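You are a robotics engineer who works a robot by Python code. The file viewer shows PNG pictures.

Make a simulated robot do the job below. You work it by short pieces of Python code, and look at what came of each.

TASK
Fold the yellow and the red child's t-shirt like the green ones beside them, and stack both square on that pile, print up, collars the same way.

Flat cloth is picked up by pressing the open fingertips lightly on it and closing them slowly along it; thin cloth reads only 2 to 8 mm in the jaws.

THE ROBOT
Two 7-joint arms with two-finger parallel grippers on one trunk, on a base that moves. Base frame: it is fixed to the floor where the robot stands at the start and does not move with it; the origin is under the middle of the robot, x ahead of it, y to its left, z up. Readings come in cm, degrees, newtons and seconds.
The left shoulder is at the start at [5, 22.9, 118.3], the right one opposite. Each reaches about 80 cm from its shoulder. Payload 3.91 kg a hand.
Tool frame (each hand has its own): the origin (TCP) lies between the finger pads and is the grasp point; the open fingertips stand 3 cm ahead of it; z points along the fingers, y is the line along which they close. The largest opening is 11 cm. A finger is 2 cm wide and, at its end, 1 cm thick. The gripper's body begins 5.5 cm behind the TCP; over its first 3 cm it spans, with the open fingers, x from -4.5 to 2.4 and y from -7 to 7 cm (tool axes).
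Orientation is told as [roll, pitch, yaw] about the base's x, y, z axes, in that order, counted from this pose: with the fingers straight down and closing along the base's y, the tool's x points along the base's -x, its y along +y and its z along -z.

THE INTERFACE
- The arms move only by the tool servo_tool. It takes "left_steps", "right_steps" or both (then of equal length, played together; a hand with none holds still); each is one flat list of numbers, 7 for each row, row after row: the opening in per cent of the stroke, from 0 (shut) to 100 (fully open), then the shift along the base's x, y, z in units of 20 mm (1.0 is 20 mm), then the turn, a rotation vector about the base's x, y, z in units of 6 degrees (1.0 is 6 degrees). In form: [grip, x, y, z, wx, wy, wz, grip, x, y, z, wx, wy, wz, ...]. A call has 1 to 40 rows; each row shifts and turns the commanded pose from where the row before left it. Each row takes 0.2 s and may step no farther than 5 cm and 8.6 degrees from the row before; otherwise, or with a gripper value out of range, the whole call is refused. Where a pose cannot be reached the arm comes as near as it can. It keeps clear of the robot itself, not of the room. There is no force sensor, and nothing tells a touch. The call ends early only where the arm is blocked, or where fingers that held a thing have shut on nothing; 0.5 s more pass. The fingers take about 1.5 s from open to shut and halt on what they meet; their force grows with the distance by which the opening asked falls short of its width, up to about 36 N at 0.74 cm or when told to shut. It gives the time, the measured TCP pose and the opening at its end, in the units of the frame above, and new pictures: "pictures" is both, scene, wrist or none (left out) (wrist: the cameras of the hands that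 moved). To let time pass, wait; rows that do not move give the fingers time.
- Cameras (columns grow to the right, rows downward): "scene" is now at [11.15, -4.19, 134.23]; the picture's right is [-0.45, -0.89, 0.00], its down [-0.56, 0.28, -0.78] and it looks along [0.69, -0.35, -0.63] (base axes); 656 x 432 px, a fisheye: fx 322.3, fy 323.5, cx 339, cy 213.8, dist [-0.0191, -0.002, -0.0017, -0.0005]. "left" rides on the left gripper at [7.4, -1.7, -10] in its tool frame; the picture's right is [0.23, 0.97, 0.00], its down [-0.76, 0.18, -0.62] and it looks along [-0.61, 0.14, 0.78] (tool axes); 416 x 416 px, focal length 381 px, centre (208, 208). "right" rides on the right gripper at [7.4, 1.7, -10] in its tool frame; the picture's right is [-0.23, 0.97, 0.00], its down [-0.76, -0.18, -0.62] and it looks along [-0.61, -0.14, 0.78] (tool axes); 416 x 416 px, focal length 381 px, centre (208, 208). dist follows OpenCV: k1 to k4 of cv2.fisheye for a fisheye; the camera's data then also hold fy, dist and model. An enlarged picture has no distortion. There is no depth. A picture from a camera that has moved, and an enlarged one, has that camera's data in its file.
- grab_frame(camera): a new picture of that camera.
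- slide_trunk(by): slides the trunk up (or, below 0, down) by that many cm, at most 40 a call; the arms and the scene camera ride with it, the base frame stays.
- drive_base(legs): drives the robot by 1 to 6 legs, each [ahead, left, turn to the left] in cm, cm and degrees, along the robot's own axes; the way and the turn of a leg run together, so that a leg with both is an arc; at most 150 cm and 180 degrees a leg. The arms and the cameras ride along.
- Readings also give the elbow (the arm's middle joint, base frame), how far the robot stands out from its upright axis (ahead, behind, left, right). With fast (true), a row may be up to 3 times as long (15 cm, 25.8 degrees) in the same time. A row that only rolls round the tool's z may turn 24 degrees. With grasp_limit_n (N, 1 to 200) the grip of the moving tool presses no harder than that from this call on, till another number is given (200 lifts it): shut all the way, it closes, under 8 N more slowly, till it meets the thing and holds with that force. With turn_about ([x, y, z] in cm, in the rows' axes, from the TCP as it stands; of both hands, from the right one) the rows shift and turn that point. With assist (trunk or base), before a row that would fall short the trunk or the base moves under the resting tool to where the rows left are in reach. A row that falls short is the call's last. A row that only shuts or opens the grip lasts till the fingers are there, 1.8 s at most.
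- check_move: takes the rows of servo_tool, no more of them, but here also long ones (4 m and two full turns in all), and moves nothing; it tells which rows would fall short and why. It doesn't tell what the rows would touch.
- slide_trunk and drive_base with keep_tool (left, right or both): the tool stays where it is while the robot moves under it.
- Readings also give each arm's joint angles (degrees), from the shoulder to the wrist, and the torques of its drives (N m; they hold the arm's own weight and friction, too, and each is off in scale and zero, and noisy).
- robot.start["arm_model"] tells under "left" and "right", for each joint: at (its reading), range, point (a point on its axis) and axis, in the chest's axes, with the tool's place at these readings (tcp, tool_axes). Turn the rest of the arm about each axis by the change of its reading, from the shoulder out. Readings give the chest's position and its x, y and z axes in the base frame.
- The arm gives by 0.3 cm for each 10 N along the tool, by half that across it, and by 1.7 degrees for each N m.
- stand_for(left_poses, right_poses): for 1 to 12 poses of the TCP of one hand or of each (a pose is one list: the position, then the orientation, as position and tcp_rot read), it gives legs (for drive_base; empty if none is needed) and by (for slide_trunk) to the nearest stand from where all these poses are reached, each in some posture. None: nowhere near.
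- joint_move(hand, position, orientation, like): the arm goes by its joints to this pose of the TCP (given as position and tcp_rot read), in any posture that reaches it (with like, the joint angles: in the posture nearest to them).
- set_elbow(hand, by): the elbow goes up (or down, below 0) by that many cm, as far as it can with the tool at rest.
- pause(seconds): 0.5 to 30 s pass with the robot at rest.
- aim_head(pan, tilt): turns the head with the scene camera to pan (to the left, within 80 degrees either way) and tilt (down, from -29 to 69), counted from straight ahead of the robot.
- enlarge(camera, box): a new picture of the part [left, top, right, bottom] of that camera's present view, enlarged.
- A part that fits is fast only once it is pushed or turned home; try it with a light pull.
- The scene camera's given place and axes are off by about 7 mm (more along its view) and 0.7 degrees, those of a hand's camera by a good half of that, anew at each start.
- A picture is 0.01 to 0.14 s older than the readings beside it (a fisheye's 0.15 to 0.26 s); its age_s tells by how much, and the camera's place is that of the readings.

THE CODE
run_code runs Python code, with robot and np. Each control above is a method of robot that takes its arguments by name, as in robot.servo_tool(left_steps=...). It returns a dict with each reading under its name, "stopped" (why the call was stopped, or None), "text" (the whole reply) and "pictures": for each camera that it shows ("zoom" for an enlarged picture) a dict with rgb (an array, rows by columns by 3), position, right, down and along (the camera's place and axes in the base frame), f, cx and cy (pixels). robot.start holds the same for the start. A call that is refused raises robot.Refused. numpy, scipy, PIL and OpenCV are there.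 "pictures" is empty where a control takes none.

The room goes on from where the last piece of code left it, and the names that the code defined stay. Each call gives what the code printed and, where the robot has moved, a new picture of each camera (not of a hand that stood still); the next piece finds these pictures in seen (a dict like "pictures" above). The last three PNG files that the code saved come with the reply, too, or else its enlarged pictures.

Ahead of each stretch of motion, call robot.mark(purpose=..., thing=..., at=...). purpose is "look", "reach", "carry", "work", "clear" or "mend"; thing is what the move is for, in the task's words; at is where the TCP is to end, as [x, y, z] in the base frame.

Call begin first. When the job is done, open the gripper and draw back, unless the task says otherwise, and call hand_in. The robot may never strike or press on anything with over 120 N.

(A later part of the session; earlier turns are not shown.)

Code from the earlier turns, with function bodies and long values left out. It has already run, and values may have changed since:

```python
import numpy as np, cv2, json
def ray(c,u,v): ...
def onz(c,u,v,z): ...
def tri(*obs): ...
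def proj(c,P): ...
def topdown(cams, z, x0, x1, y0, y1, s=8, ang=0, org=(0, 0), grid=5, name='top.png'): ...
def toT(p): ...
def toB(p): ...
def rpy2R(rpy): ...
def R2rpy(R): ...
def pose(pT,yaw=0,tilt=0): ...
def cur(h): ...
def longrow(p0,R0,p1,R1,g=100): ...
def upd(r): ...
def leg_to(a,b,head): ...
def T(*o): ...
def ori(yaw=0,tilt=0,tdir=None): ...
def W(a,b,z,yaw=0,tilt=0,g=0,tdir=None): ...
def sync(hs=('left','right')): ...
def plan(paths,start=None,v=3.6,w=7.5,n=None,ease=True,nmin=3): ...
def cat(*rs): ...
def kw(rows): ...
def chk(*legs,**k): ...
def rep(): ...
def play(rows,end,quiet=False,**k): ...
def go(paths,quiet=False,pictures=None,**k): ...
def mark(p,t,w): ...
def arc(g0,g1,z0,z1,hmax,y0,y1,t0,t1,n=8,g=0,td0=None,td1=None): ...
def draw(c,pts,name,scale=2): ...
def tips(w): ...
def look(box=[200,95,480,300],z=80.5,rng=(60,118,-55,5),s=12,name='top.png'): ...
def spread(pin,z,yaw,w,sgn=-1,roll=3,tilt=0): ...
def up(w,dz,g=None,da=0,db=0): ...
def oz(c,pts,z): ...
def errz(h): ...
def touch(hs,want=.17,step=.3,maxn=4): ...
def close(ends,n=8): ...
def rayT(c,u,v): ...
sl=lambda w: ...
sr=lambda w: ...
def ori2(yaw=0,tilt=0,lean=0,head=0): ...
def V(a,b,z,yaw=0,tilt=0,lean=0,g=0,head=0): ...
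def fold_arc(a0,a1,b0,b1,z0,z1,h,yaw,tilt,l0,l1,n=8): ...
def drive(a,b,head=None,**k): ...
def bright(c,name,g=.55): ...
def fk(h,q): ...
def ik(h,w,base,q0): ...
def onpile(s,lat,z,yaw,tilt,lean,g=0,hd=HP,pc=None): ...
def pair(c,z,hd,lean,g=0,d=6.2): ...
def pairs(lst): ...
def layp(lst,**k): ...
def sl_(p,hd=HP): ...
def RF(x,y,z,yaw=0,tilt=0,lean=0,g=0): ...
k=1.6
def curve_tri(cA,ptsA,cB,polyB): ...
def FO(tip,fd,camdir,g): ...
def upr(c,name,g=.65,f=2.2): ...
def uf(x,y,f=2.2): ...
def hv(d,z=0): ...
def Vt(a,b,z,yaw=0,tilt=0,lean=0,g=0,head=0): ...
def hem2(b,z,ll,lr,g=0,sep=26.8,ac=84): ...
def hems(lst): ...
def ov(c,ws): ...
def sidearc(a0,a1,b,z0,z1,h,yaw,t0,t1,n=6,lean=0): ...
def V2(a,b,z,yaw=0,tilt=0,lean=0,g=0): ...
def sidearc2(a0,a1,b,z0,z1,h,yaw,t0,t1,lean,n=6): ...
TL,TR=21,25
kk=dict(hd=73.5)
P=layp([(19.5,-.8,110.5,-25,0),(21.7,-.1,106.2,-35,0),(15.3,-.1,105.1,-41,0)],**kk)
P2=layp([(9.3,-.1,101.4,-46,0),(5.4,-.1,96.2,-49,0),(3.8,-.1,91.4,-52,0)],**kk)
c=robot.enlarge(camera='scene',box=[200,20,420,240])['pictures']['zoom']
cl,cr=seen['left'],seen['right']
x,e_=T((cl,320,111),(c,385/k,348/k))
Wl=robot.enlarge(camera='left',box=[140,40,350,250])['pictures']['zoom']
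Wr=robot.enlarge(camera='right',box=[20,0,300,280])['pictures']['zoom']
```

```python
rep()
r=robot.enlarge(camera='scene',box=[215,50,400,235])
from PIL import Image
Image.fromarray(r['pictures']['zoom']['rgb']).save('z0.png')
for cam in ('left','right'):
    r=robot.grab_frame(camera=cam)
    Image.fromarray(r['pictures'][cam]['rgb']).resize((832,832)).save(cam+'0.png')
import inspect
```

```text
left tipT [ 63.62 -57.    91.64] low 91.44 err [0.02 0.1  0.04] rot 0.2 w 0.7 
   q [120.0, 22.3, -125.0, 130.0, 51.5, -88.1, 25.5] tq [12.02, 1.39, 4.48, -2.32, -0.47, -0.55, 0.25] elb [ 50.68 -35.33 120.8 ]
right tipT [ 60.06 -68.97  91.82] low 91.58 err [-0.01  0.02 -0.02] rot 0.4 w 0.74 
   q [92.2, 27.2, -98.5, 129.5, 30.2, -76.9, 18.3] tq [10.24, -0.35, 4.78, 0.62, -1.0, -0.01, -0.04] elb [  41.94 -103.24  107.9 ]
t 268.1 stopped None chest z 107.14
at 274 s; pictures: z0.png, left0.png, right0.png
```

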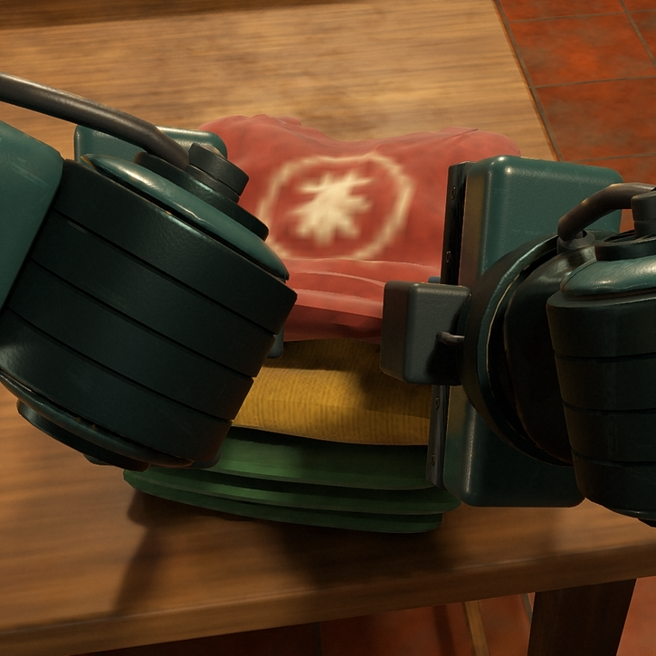

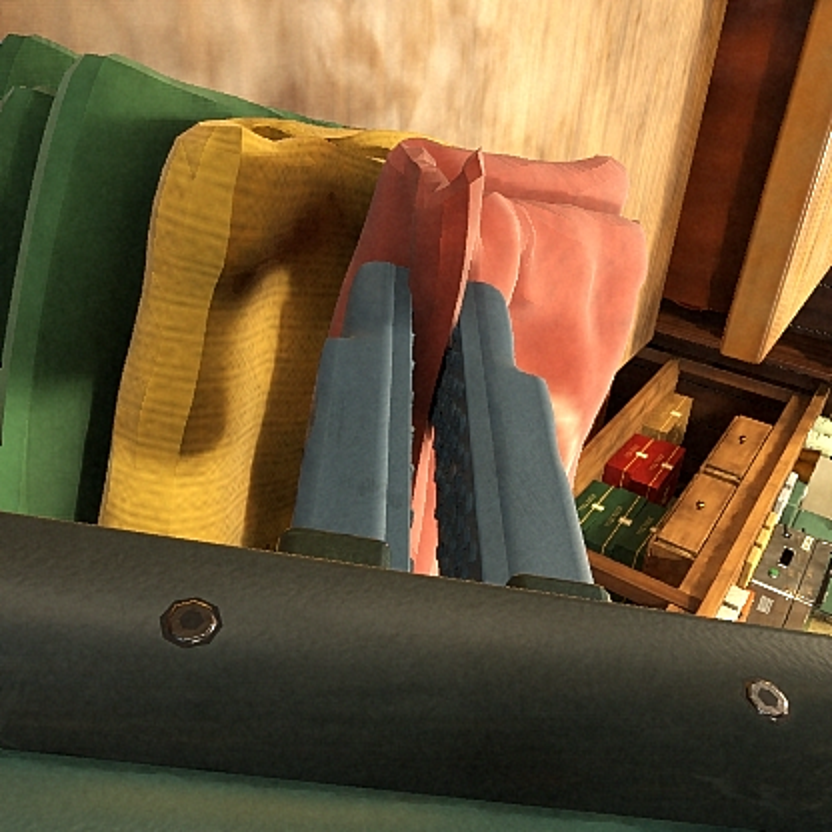

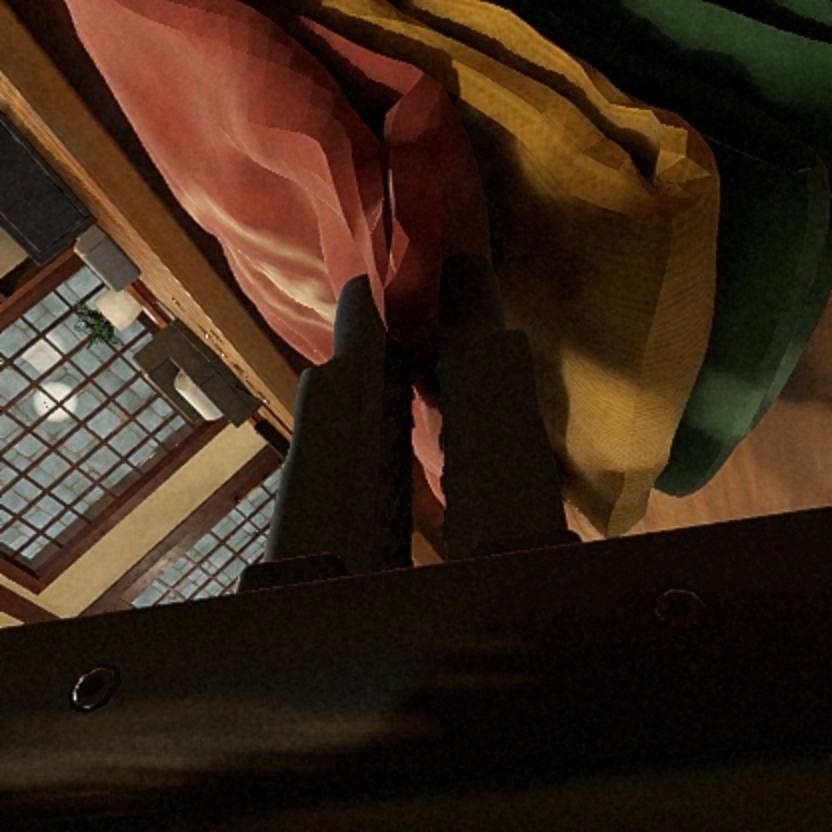

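```python
L1=layp([(3.0,-.1,91.4,-54,0)],**kk)
L2=layp([(2.8,-.1,91.6,-54,2.6)],**kk)
L3=layp([(-1,-.1,92.4,-52,2.8)],**kk)
L4=dict(left=[onpile(-2.5,8,96,-180,TL,-42,3,**kk)],right=[onpile(-2,-8,96,0,TR,-40,3,**kk)])
L5=dict(left=[RF(41,20,101,-88,28,0,8),RF(42,33,106,-70,10,0,11)],right=[RF(39,-8,101,75,28,0,8),RF(40,-20,106,50,10,0,11)])
chk(L1,L2,L3,L4,L5)
for L in (L1,L2,L3,L4,L5):
    for h in L:
        for w in L[h]: print(h,np.round(sl_(toT(w[0])),1),np.round(w[1][:,2],2))
```

```text
every row is in reach
left [ 3.2  6.  91.6] [ 0.81 -0.21 -0.55]
right [ 2.8 -6.4 91.8] [ 0.83 -0.15 -0.53]
left [ 3.   6.  91.8] [ 0.81 -0.21 -0.55]
right [ 2.6 -6.4 92. ] [ 0.83 -0.15 -0.53]
left [-0.8  6.1 92.6] [ 0.79 -0.2  -0.57]
right [-1.2 -6.3 92.8] [ 0.82 -0.14 -0.56]
left [-2.2  8.1 96.2] [ 0.71 -0.13 -0.69]
right [-2.3 -7.9 96.3] [ 0.72 -0.05 -0.69]
left [ -2.4  11.9 101. ] [ 0.39 -0.25 -0.88]
left [ -2.6  25.  106.1] [ 0.15 -0.09 -0.98]
right [ -1.8 -16.1 101.1] [ 0.39 -0.25 -0.88]
right [  0.3 -28.  106.1] [ 0.15 -0.09 -0.98]
at 277 s; pictures: scene
```

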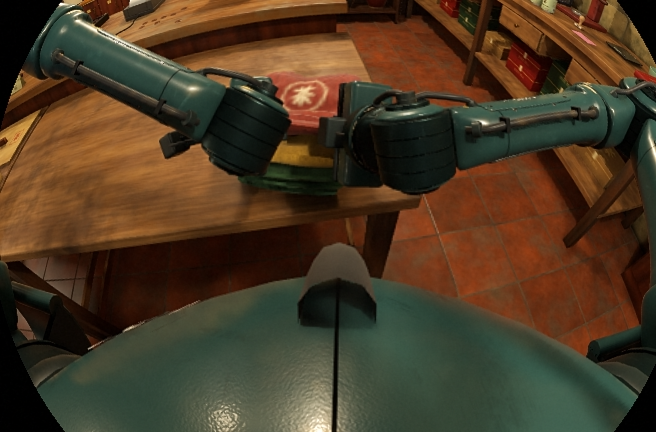

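```python
mark('carry','red t-shirt',L1['left'][-1])
r1,e1=plan(L1,n=2,ease=False)
play(r1,e1,quiet=True)
mark('clear','red t-shirt',L3['left'][-1])
r2,e2=plan(L2,n=4,ease=False)
r3,e3=plan(L3,start=e2,v=1.5)
play(cat(r2,r3),e3)
r=robot.enlarge(camera='scene',box=[215,50,400,235])
Image.fromarray(r['pictures']['zoom']['rgb']).save('z0.png')
for cam in ('left','right'):
    r=robot.grab_frame(camera=cam)
    Image.fromarray(r['pictures'][cam]['rgb']).resize((832,832)).save(cam+'0.png')
```

```text
left tipT [ 59.03 -55.71  92.69] low 92.49 err [0.04 0.02 0.09] rot 0.3 w 2.63 
   q [121.3, 22.2, -122.9, 139.1, 53.9, -94.2, 32.0] tq [11.39, 1.19, 4.14, -2.14, -0.3, -0.56, 0.21] elb [ 50.37 -35.34 121.9 ]
right tipT [ 55.47 -67.58  92.86] low 92.63 err [0.   0.04 0.03] rot 0.2 w 2.63 
   q [91.8, 23.2, -97.2, 136.6, 30.4, -87.0, 23.0] tq [10.25, -0.68, 4.7, 0.15, -0.82, 0.07, -0.09] elb [  43.11 -101.42  108.31]
t 285.2 stopped None chest z 107.59
at 286 s; pictures: scene, right, left, z0.png, left0.png, right0.png
```

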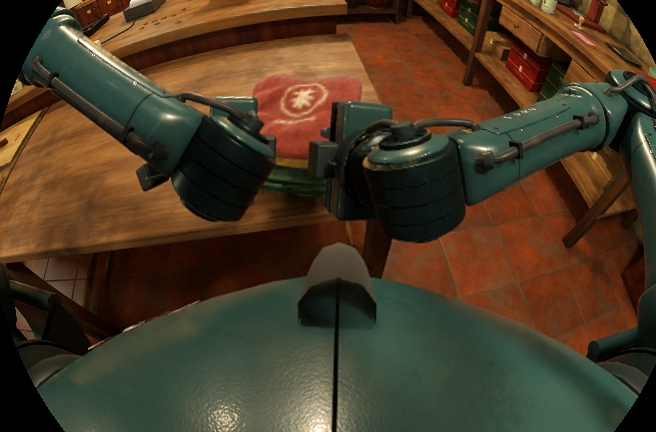

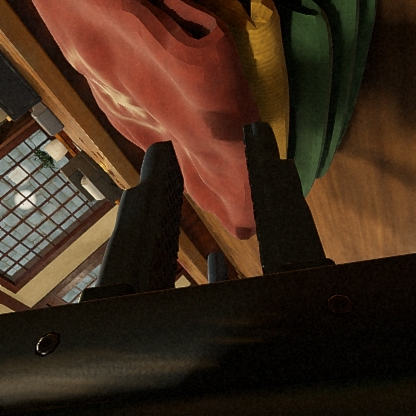

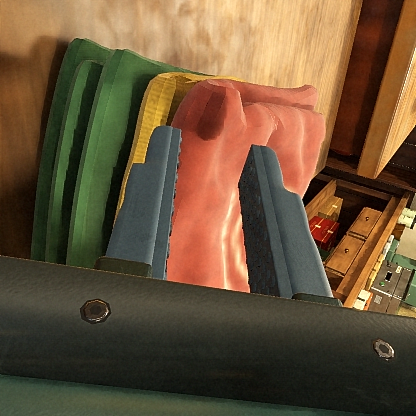

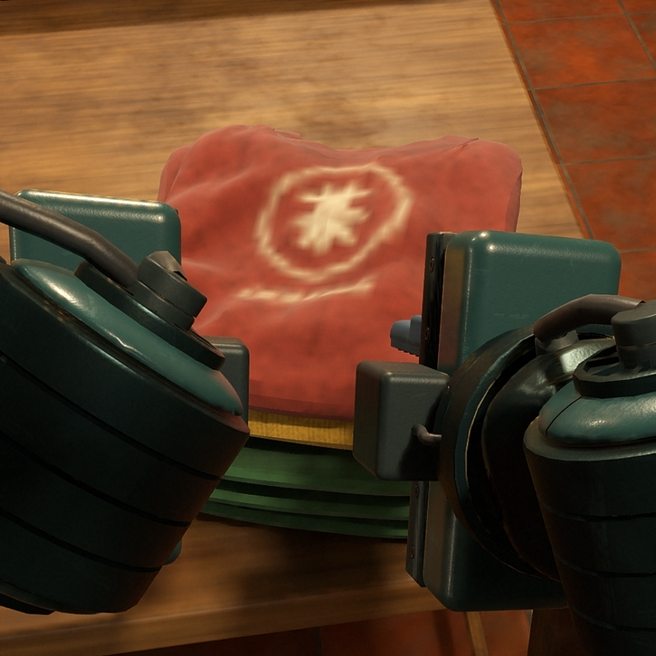

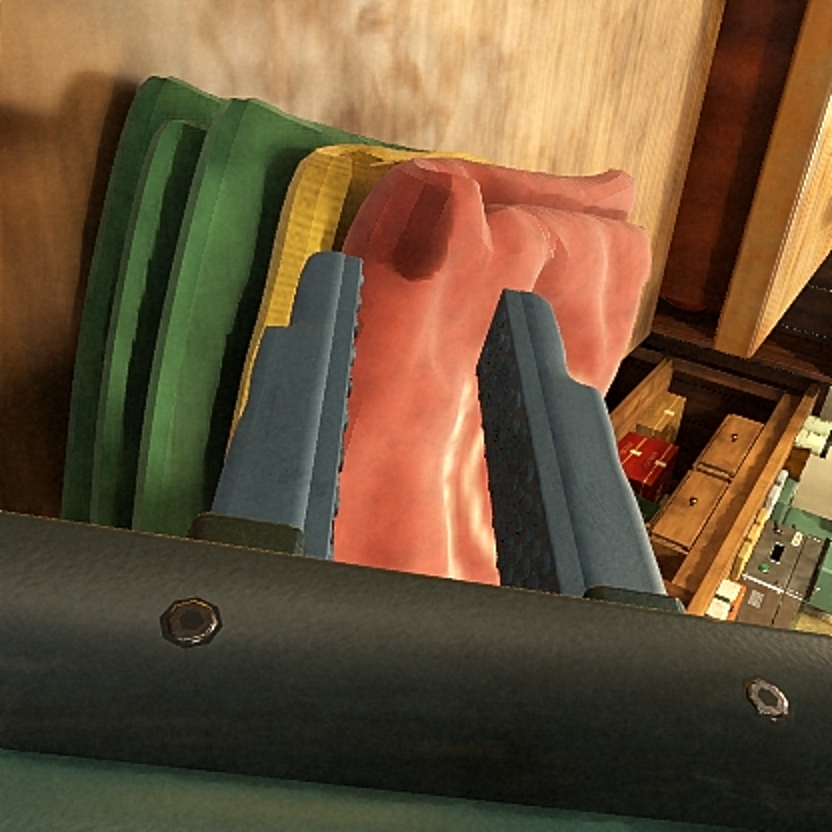

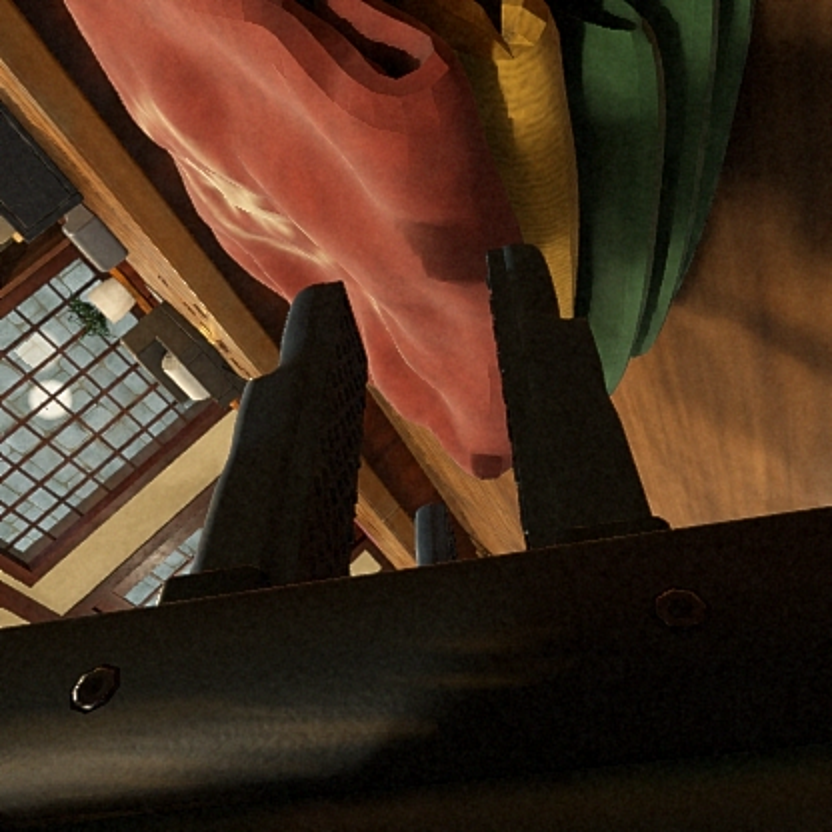

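```python
P={h:L4[h]+L5[h] for h in ('left','right')}
mark('clear','red t-shirt',P['left'][-1])
go(P)
r=robot.enlarge(camera='scene',box=[215,50,400,235]); Z=r['pictures']['zoom']
Image.fromarray(Z['rgb']).save('z0.png')
CAM={}
for cam in ('left','right'):
    r=robot.grab_frame(camera=cam); CAM[cam]=r['pictures'][cam]
    Image.fromarray(r['pictures'][cam]['rgb']).resize((832,832)).save(cam+'0.png')
```

```text
left tipT [ 62.02 -37.04 106.1 ] low 106.05 err [ 0.02 -0.    0.05] rot 0.3 w 10.77 
   q [138.4, 64.4, -111.7, 104.1, 109.0, -99.1, -31.9] tq [10.4, -4.65, 5.86, -2.68, -0.03, 0.16, 0.26] elb [ 38.27 -16.07 118.21]
right tipT [ 51.39 -89.12 106.09] low 106.0 err [-0.07 -0.1  -0.01] rot 0.1 w 10.8 
   q [116.6, 49.5, -82.6, 111.3, 108.0, -104.4, 14.7] tq [9.86, -3.0, 4.51, -1.71, -0.25, 0.03, 0.03] elb [  31.26 -111.48  117.4 ]
t 288.4 stopped None chest z 107.46
at 288 s; pictures: scene, right, left, z0.png, left0.png, right0.png
```

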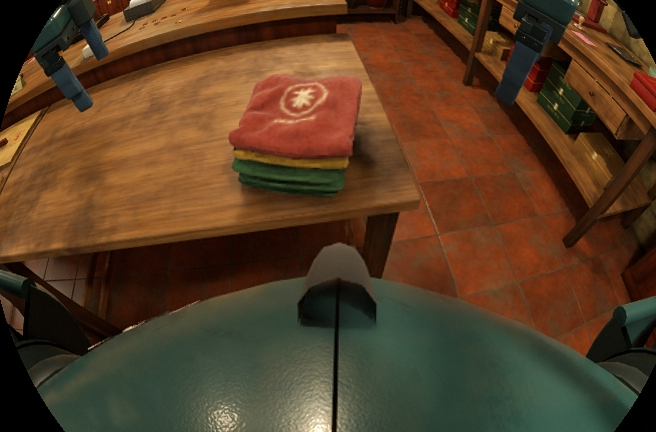

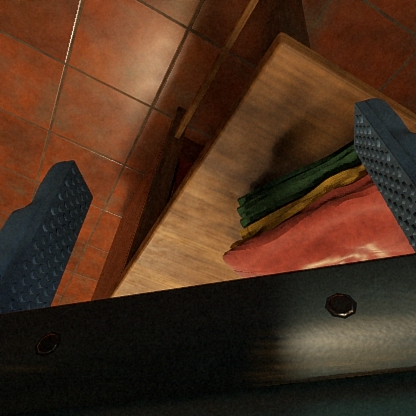

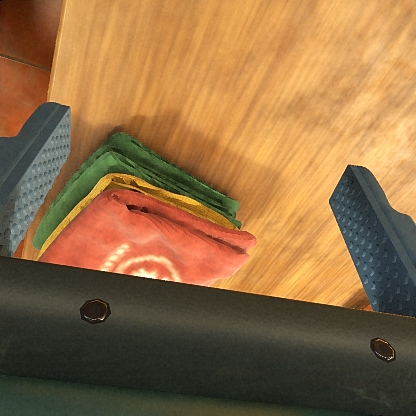

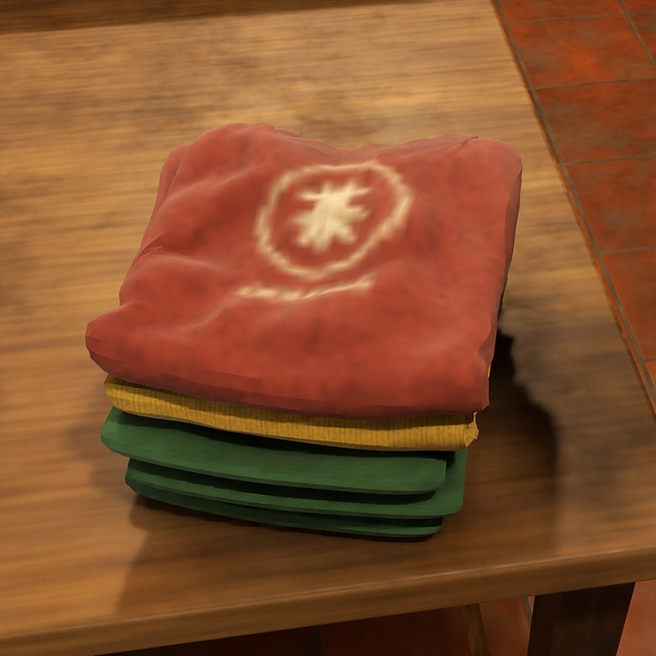

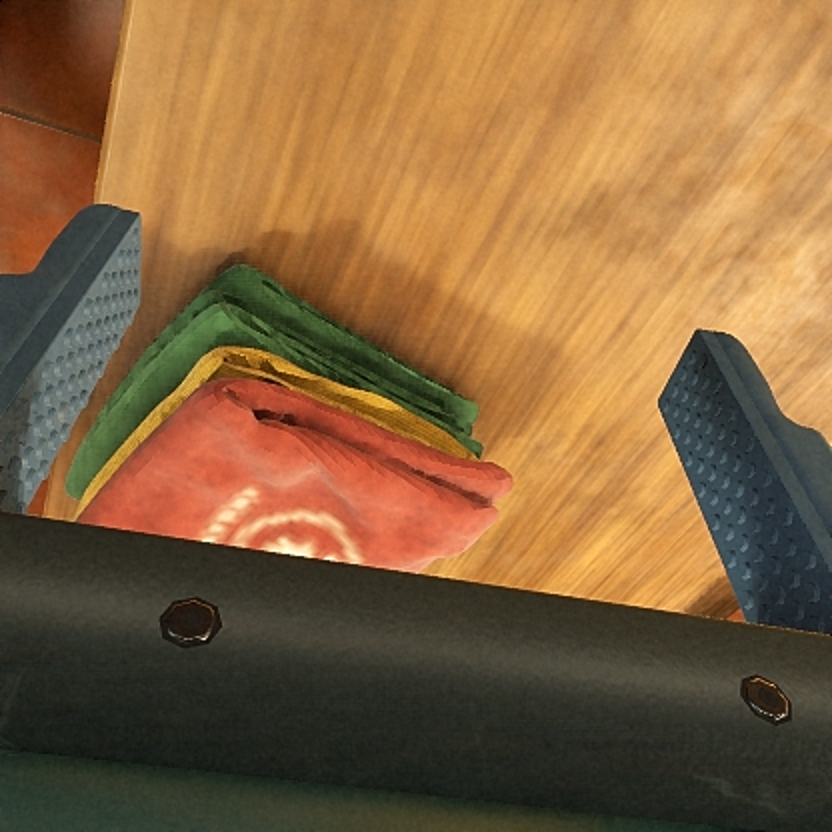

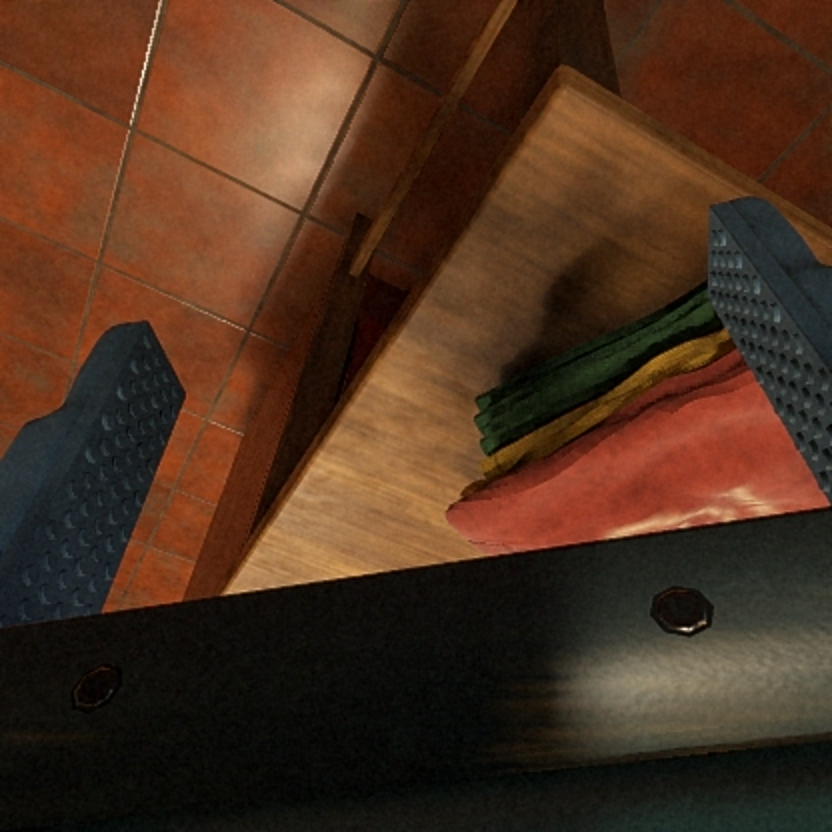

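```python
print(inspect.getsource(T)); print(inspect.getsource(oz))
Lc,Rc=CAM['left'],CAM['right']
r=robot.enlarge(camera='left',box=[20,110,280,310]); ZL=r['pictures']['zoom']; Image.fromarray(ZL['rgb']).save('zl.png')
r=robot.enlarge(camera='right',box=[205,120,416,290]); ZR=r['pictures']['zoom']
Image.fromarray((255*(ZR['rgb']/255.)**.65).astype('uint8')).save('zr.png')
print(ZL['rgb'].shape,ZR['rgb'].shape)
for nm,obs in dict(red_nl=((Z,88,338),(Lc,111,191)),red_fl_top=((Z,225,126),(Lc,248.5,256)),red_fl_low=((Z,172,150),(Lc,256,239)),red_fr=((Z,520,155),(Rc,223.5,256)),g_top_nl=((Z,101,437),(Lc,111,152.5)),g_bot_nl=((Z,127,483),(Lc,121.5,132.5)),y_nl=((Z,105,385),(Lc,111,174))).items():
    p=T(*obs)
    print(nm,p, np.round(sl_(p),1) if p is not None else None)
```

```text
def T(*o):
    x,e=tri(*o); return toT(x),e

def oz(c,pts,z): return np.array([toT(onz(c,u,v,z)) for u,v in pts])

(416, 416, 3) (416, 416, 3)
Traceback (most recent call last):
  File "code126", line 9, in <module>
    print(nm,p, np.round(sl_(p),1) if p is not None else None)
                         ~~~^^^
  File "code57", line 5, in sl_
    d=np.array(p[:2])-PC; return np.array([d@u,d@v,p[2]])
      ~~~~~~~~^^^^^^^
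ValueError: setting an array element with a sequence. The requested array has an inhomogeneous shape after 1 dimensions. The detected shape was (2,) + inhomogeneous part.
at 288 s; pictures: zl.png, zr.png
```

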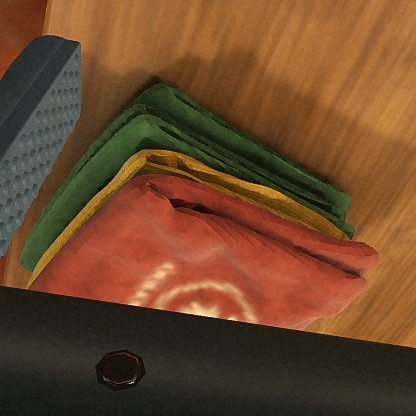

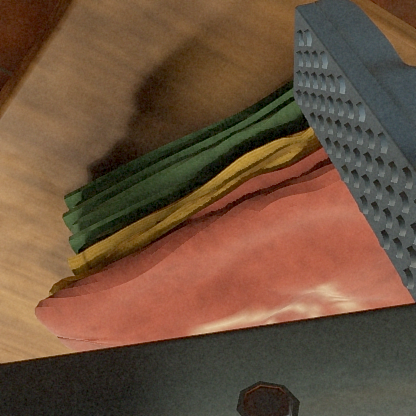

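```python
for nm,obs in dict(red_nl=((Z,88,338),(Lc,111,191)),red_fl_top=((Z,225,126),(Lc,248.5,256)),red_fl_top2=((Z,200,137),(Lc,248.5,256)),red_fl_low=((Z,172,150),(Lc,256,239)),red_fr=((Z,520,155),(Rc,223.5,256)),g_top_nl=((Z,101,437),(Lc,111,152.5)),g_bot_nl=((Z,127,483),(Lc,121.5,132.5)),y_nl=((Z,105,385),(Lc,111,174))).items():
    p,e=T(*obs)
    print(nm,np.round(p,1),np.round(e,2), np.round(sl_(p),1))
def S(c,pts,z): return np.round([sl_(p) for p in oz(c,pts,z)],1)
print('green far-left top',S(Lc,[(241,224)],84.5),'bottom',S(Lc,[(238,203)],81))
print('green far-right top',S(Rc,[(241,222)],84.5),'bottom',S(Rc,[(238,200)],81))
print('yellow far-right',S(Rc,[(242,232)],86.5),S(Rc,[(231,246)],88))
print('green near-right',S(Z,[(444,485)],85),S(Z,[(463,508)],83),S(Z,[(441,533)],81))
print('yellow near-right',S(Z,[(477,436)],87.5),'red near-right',S(Z,[(487,403)],90))
print('red outline',S(Z,[(88,338),(120,300),(150,225),(165,165),(225,126),(330,142),(450,137),(520,155),(512,250),(492,350),(487,403),(300,405)],90.5))
```

```text
red_nl [ 62.  -54.1  90.4] [0.48 0.48] [ 1.8  8.5 90.4]
red_fl_top [ 81.1 -60.8  89. ] [0.36 0.36] [21.9  6.8 89. ]
red_fl_top2 [ 80.  -59.6  89.6] [0.13 0.13] [20.5  7.7 89.6]
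red_fl_low [ 80.5 -57.7  88.6] [0.05 0.05] [20.5  9.6 88.6]
red_fr [ 74.8 -76.7  90.6] [0.7 0.7] [ 19.7 -10.3  90.6]
g_top_nl [ 61.5 -53.3  85. ] [0.2 0.2] [ 1.   9.2 85. ]
g_bot_nl [ 62.5 -53.4  80.5] [0.13 0.13] [ 2.   9.3 80.5]
y_nl [ 61.9 -54.1  87.7] [0.41 0.41] [ 1.6  8.4 87.7]
green far-left top [[20.6  7.9 84.5]] bottom [[20.5  8.5 81. ]]
green far-right top [[19.8 -7.8 84.5]] bottom [[19.8 -8.6 81. ]]
yellow far-right [[19.5 -7.9 86.5]] [[21.1 -8.1 88. ]]
green near-right [[-0.3 -8.1 85. ]] [[ 0. -9. 83.]] [[-0.1 -7.9 81. ]]
yellow near-right [[ 0.6 -9.5 87.5]] red near-right [[ 0.3 -9.9 90. ]]
red outline [[  2.3   8.4  90.5]
 [  5.    7.7  90.5]
 [ 10.8   7.8  90.5]
 [ 16.1   8.4  90.5]
 [ 20.1   6.   90.5]
 [ 19.   -0.1  90.5]
 [ 20.1  -6.6  90.5]
 [ 18.7 -10.5  90.5]
 [ 10.4 -10.5  90.5]
 [  3.1 -10.   90.5]
 [ -0.2 -10.   90.5]
 [ -1.1  -1.9  90.5]]
at 288 s; pictures: none, as the robot has not moved
```

Request:
hand_in()

```text
Handed in.
```

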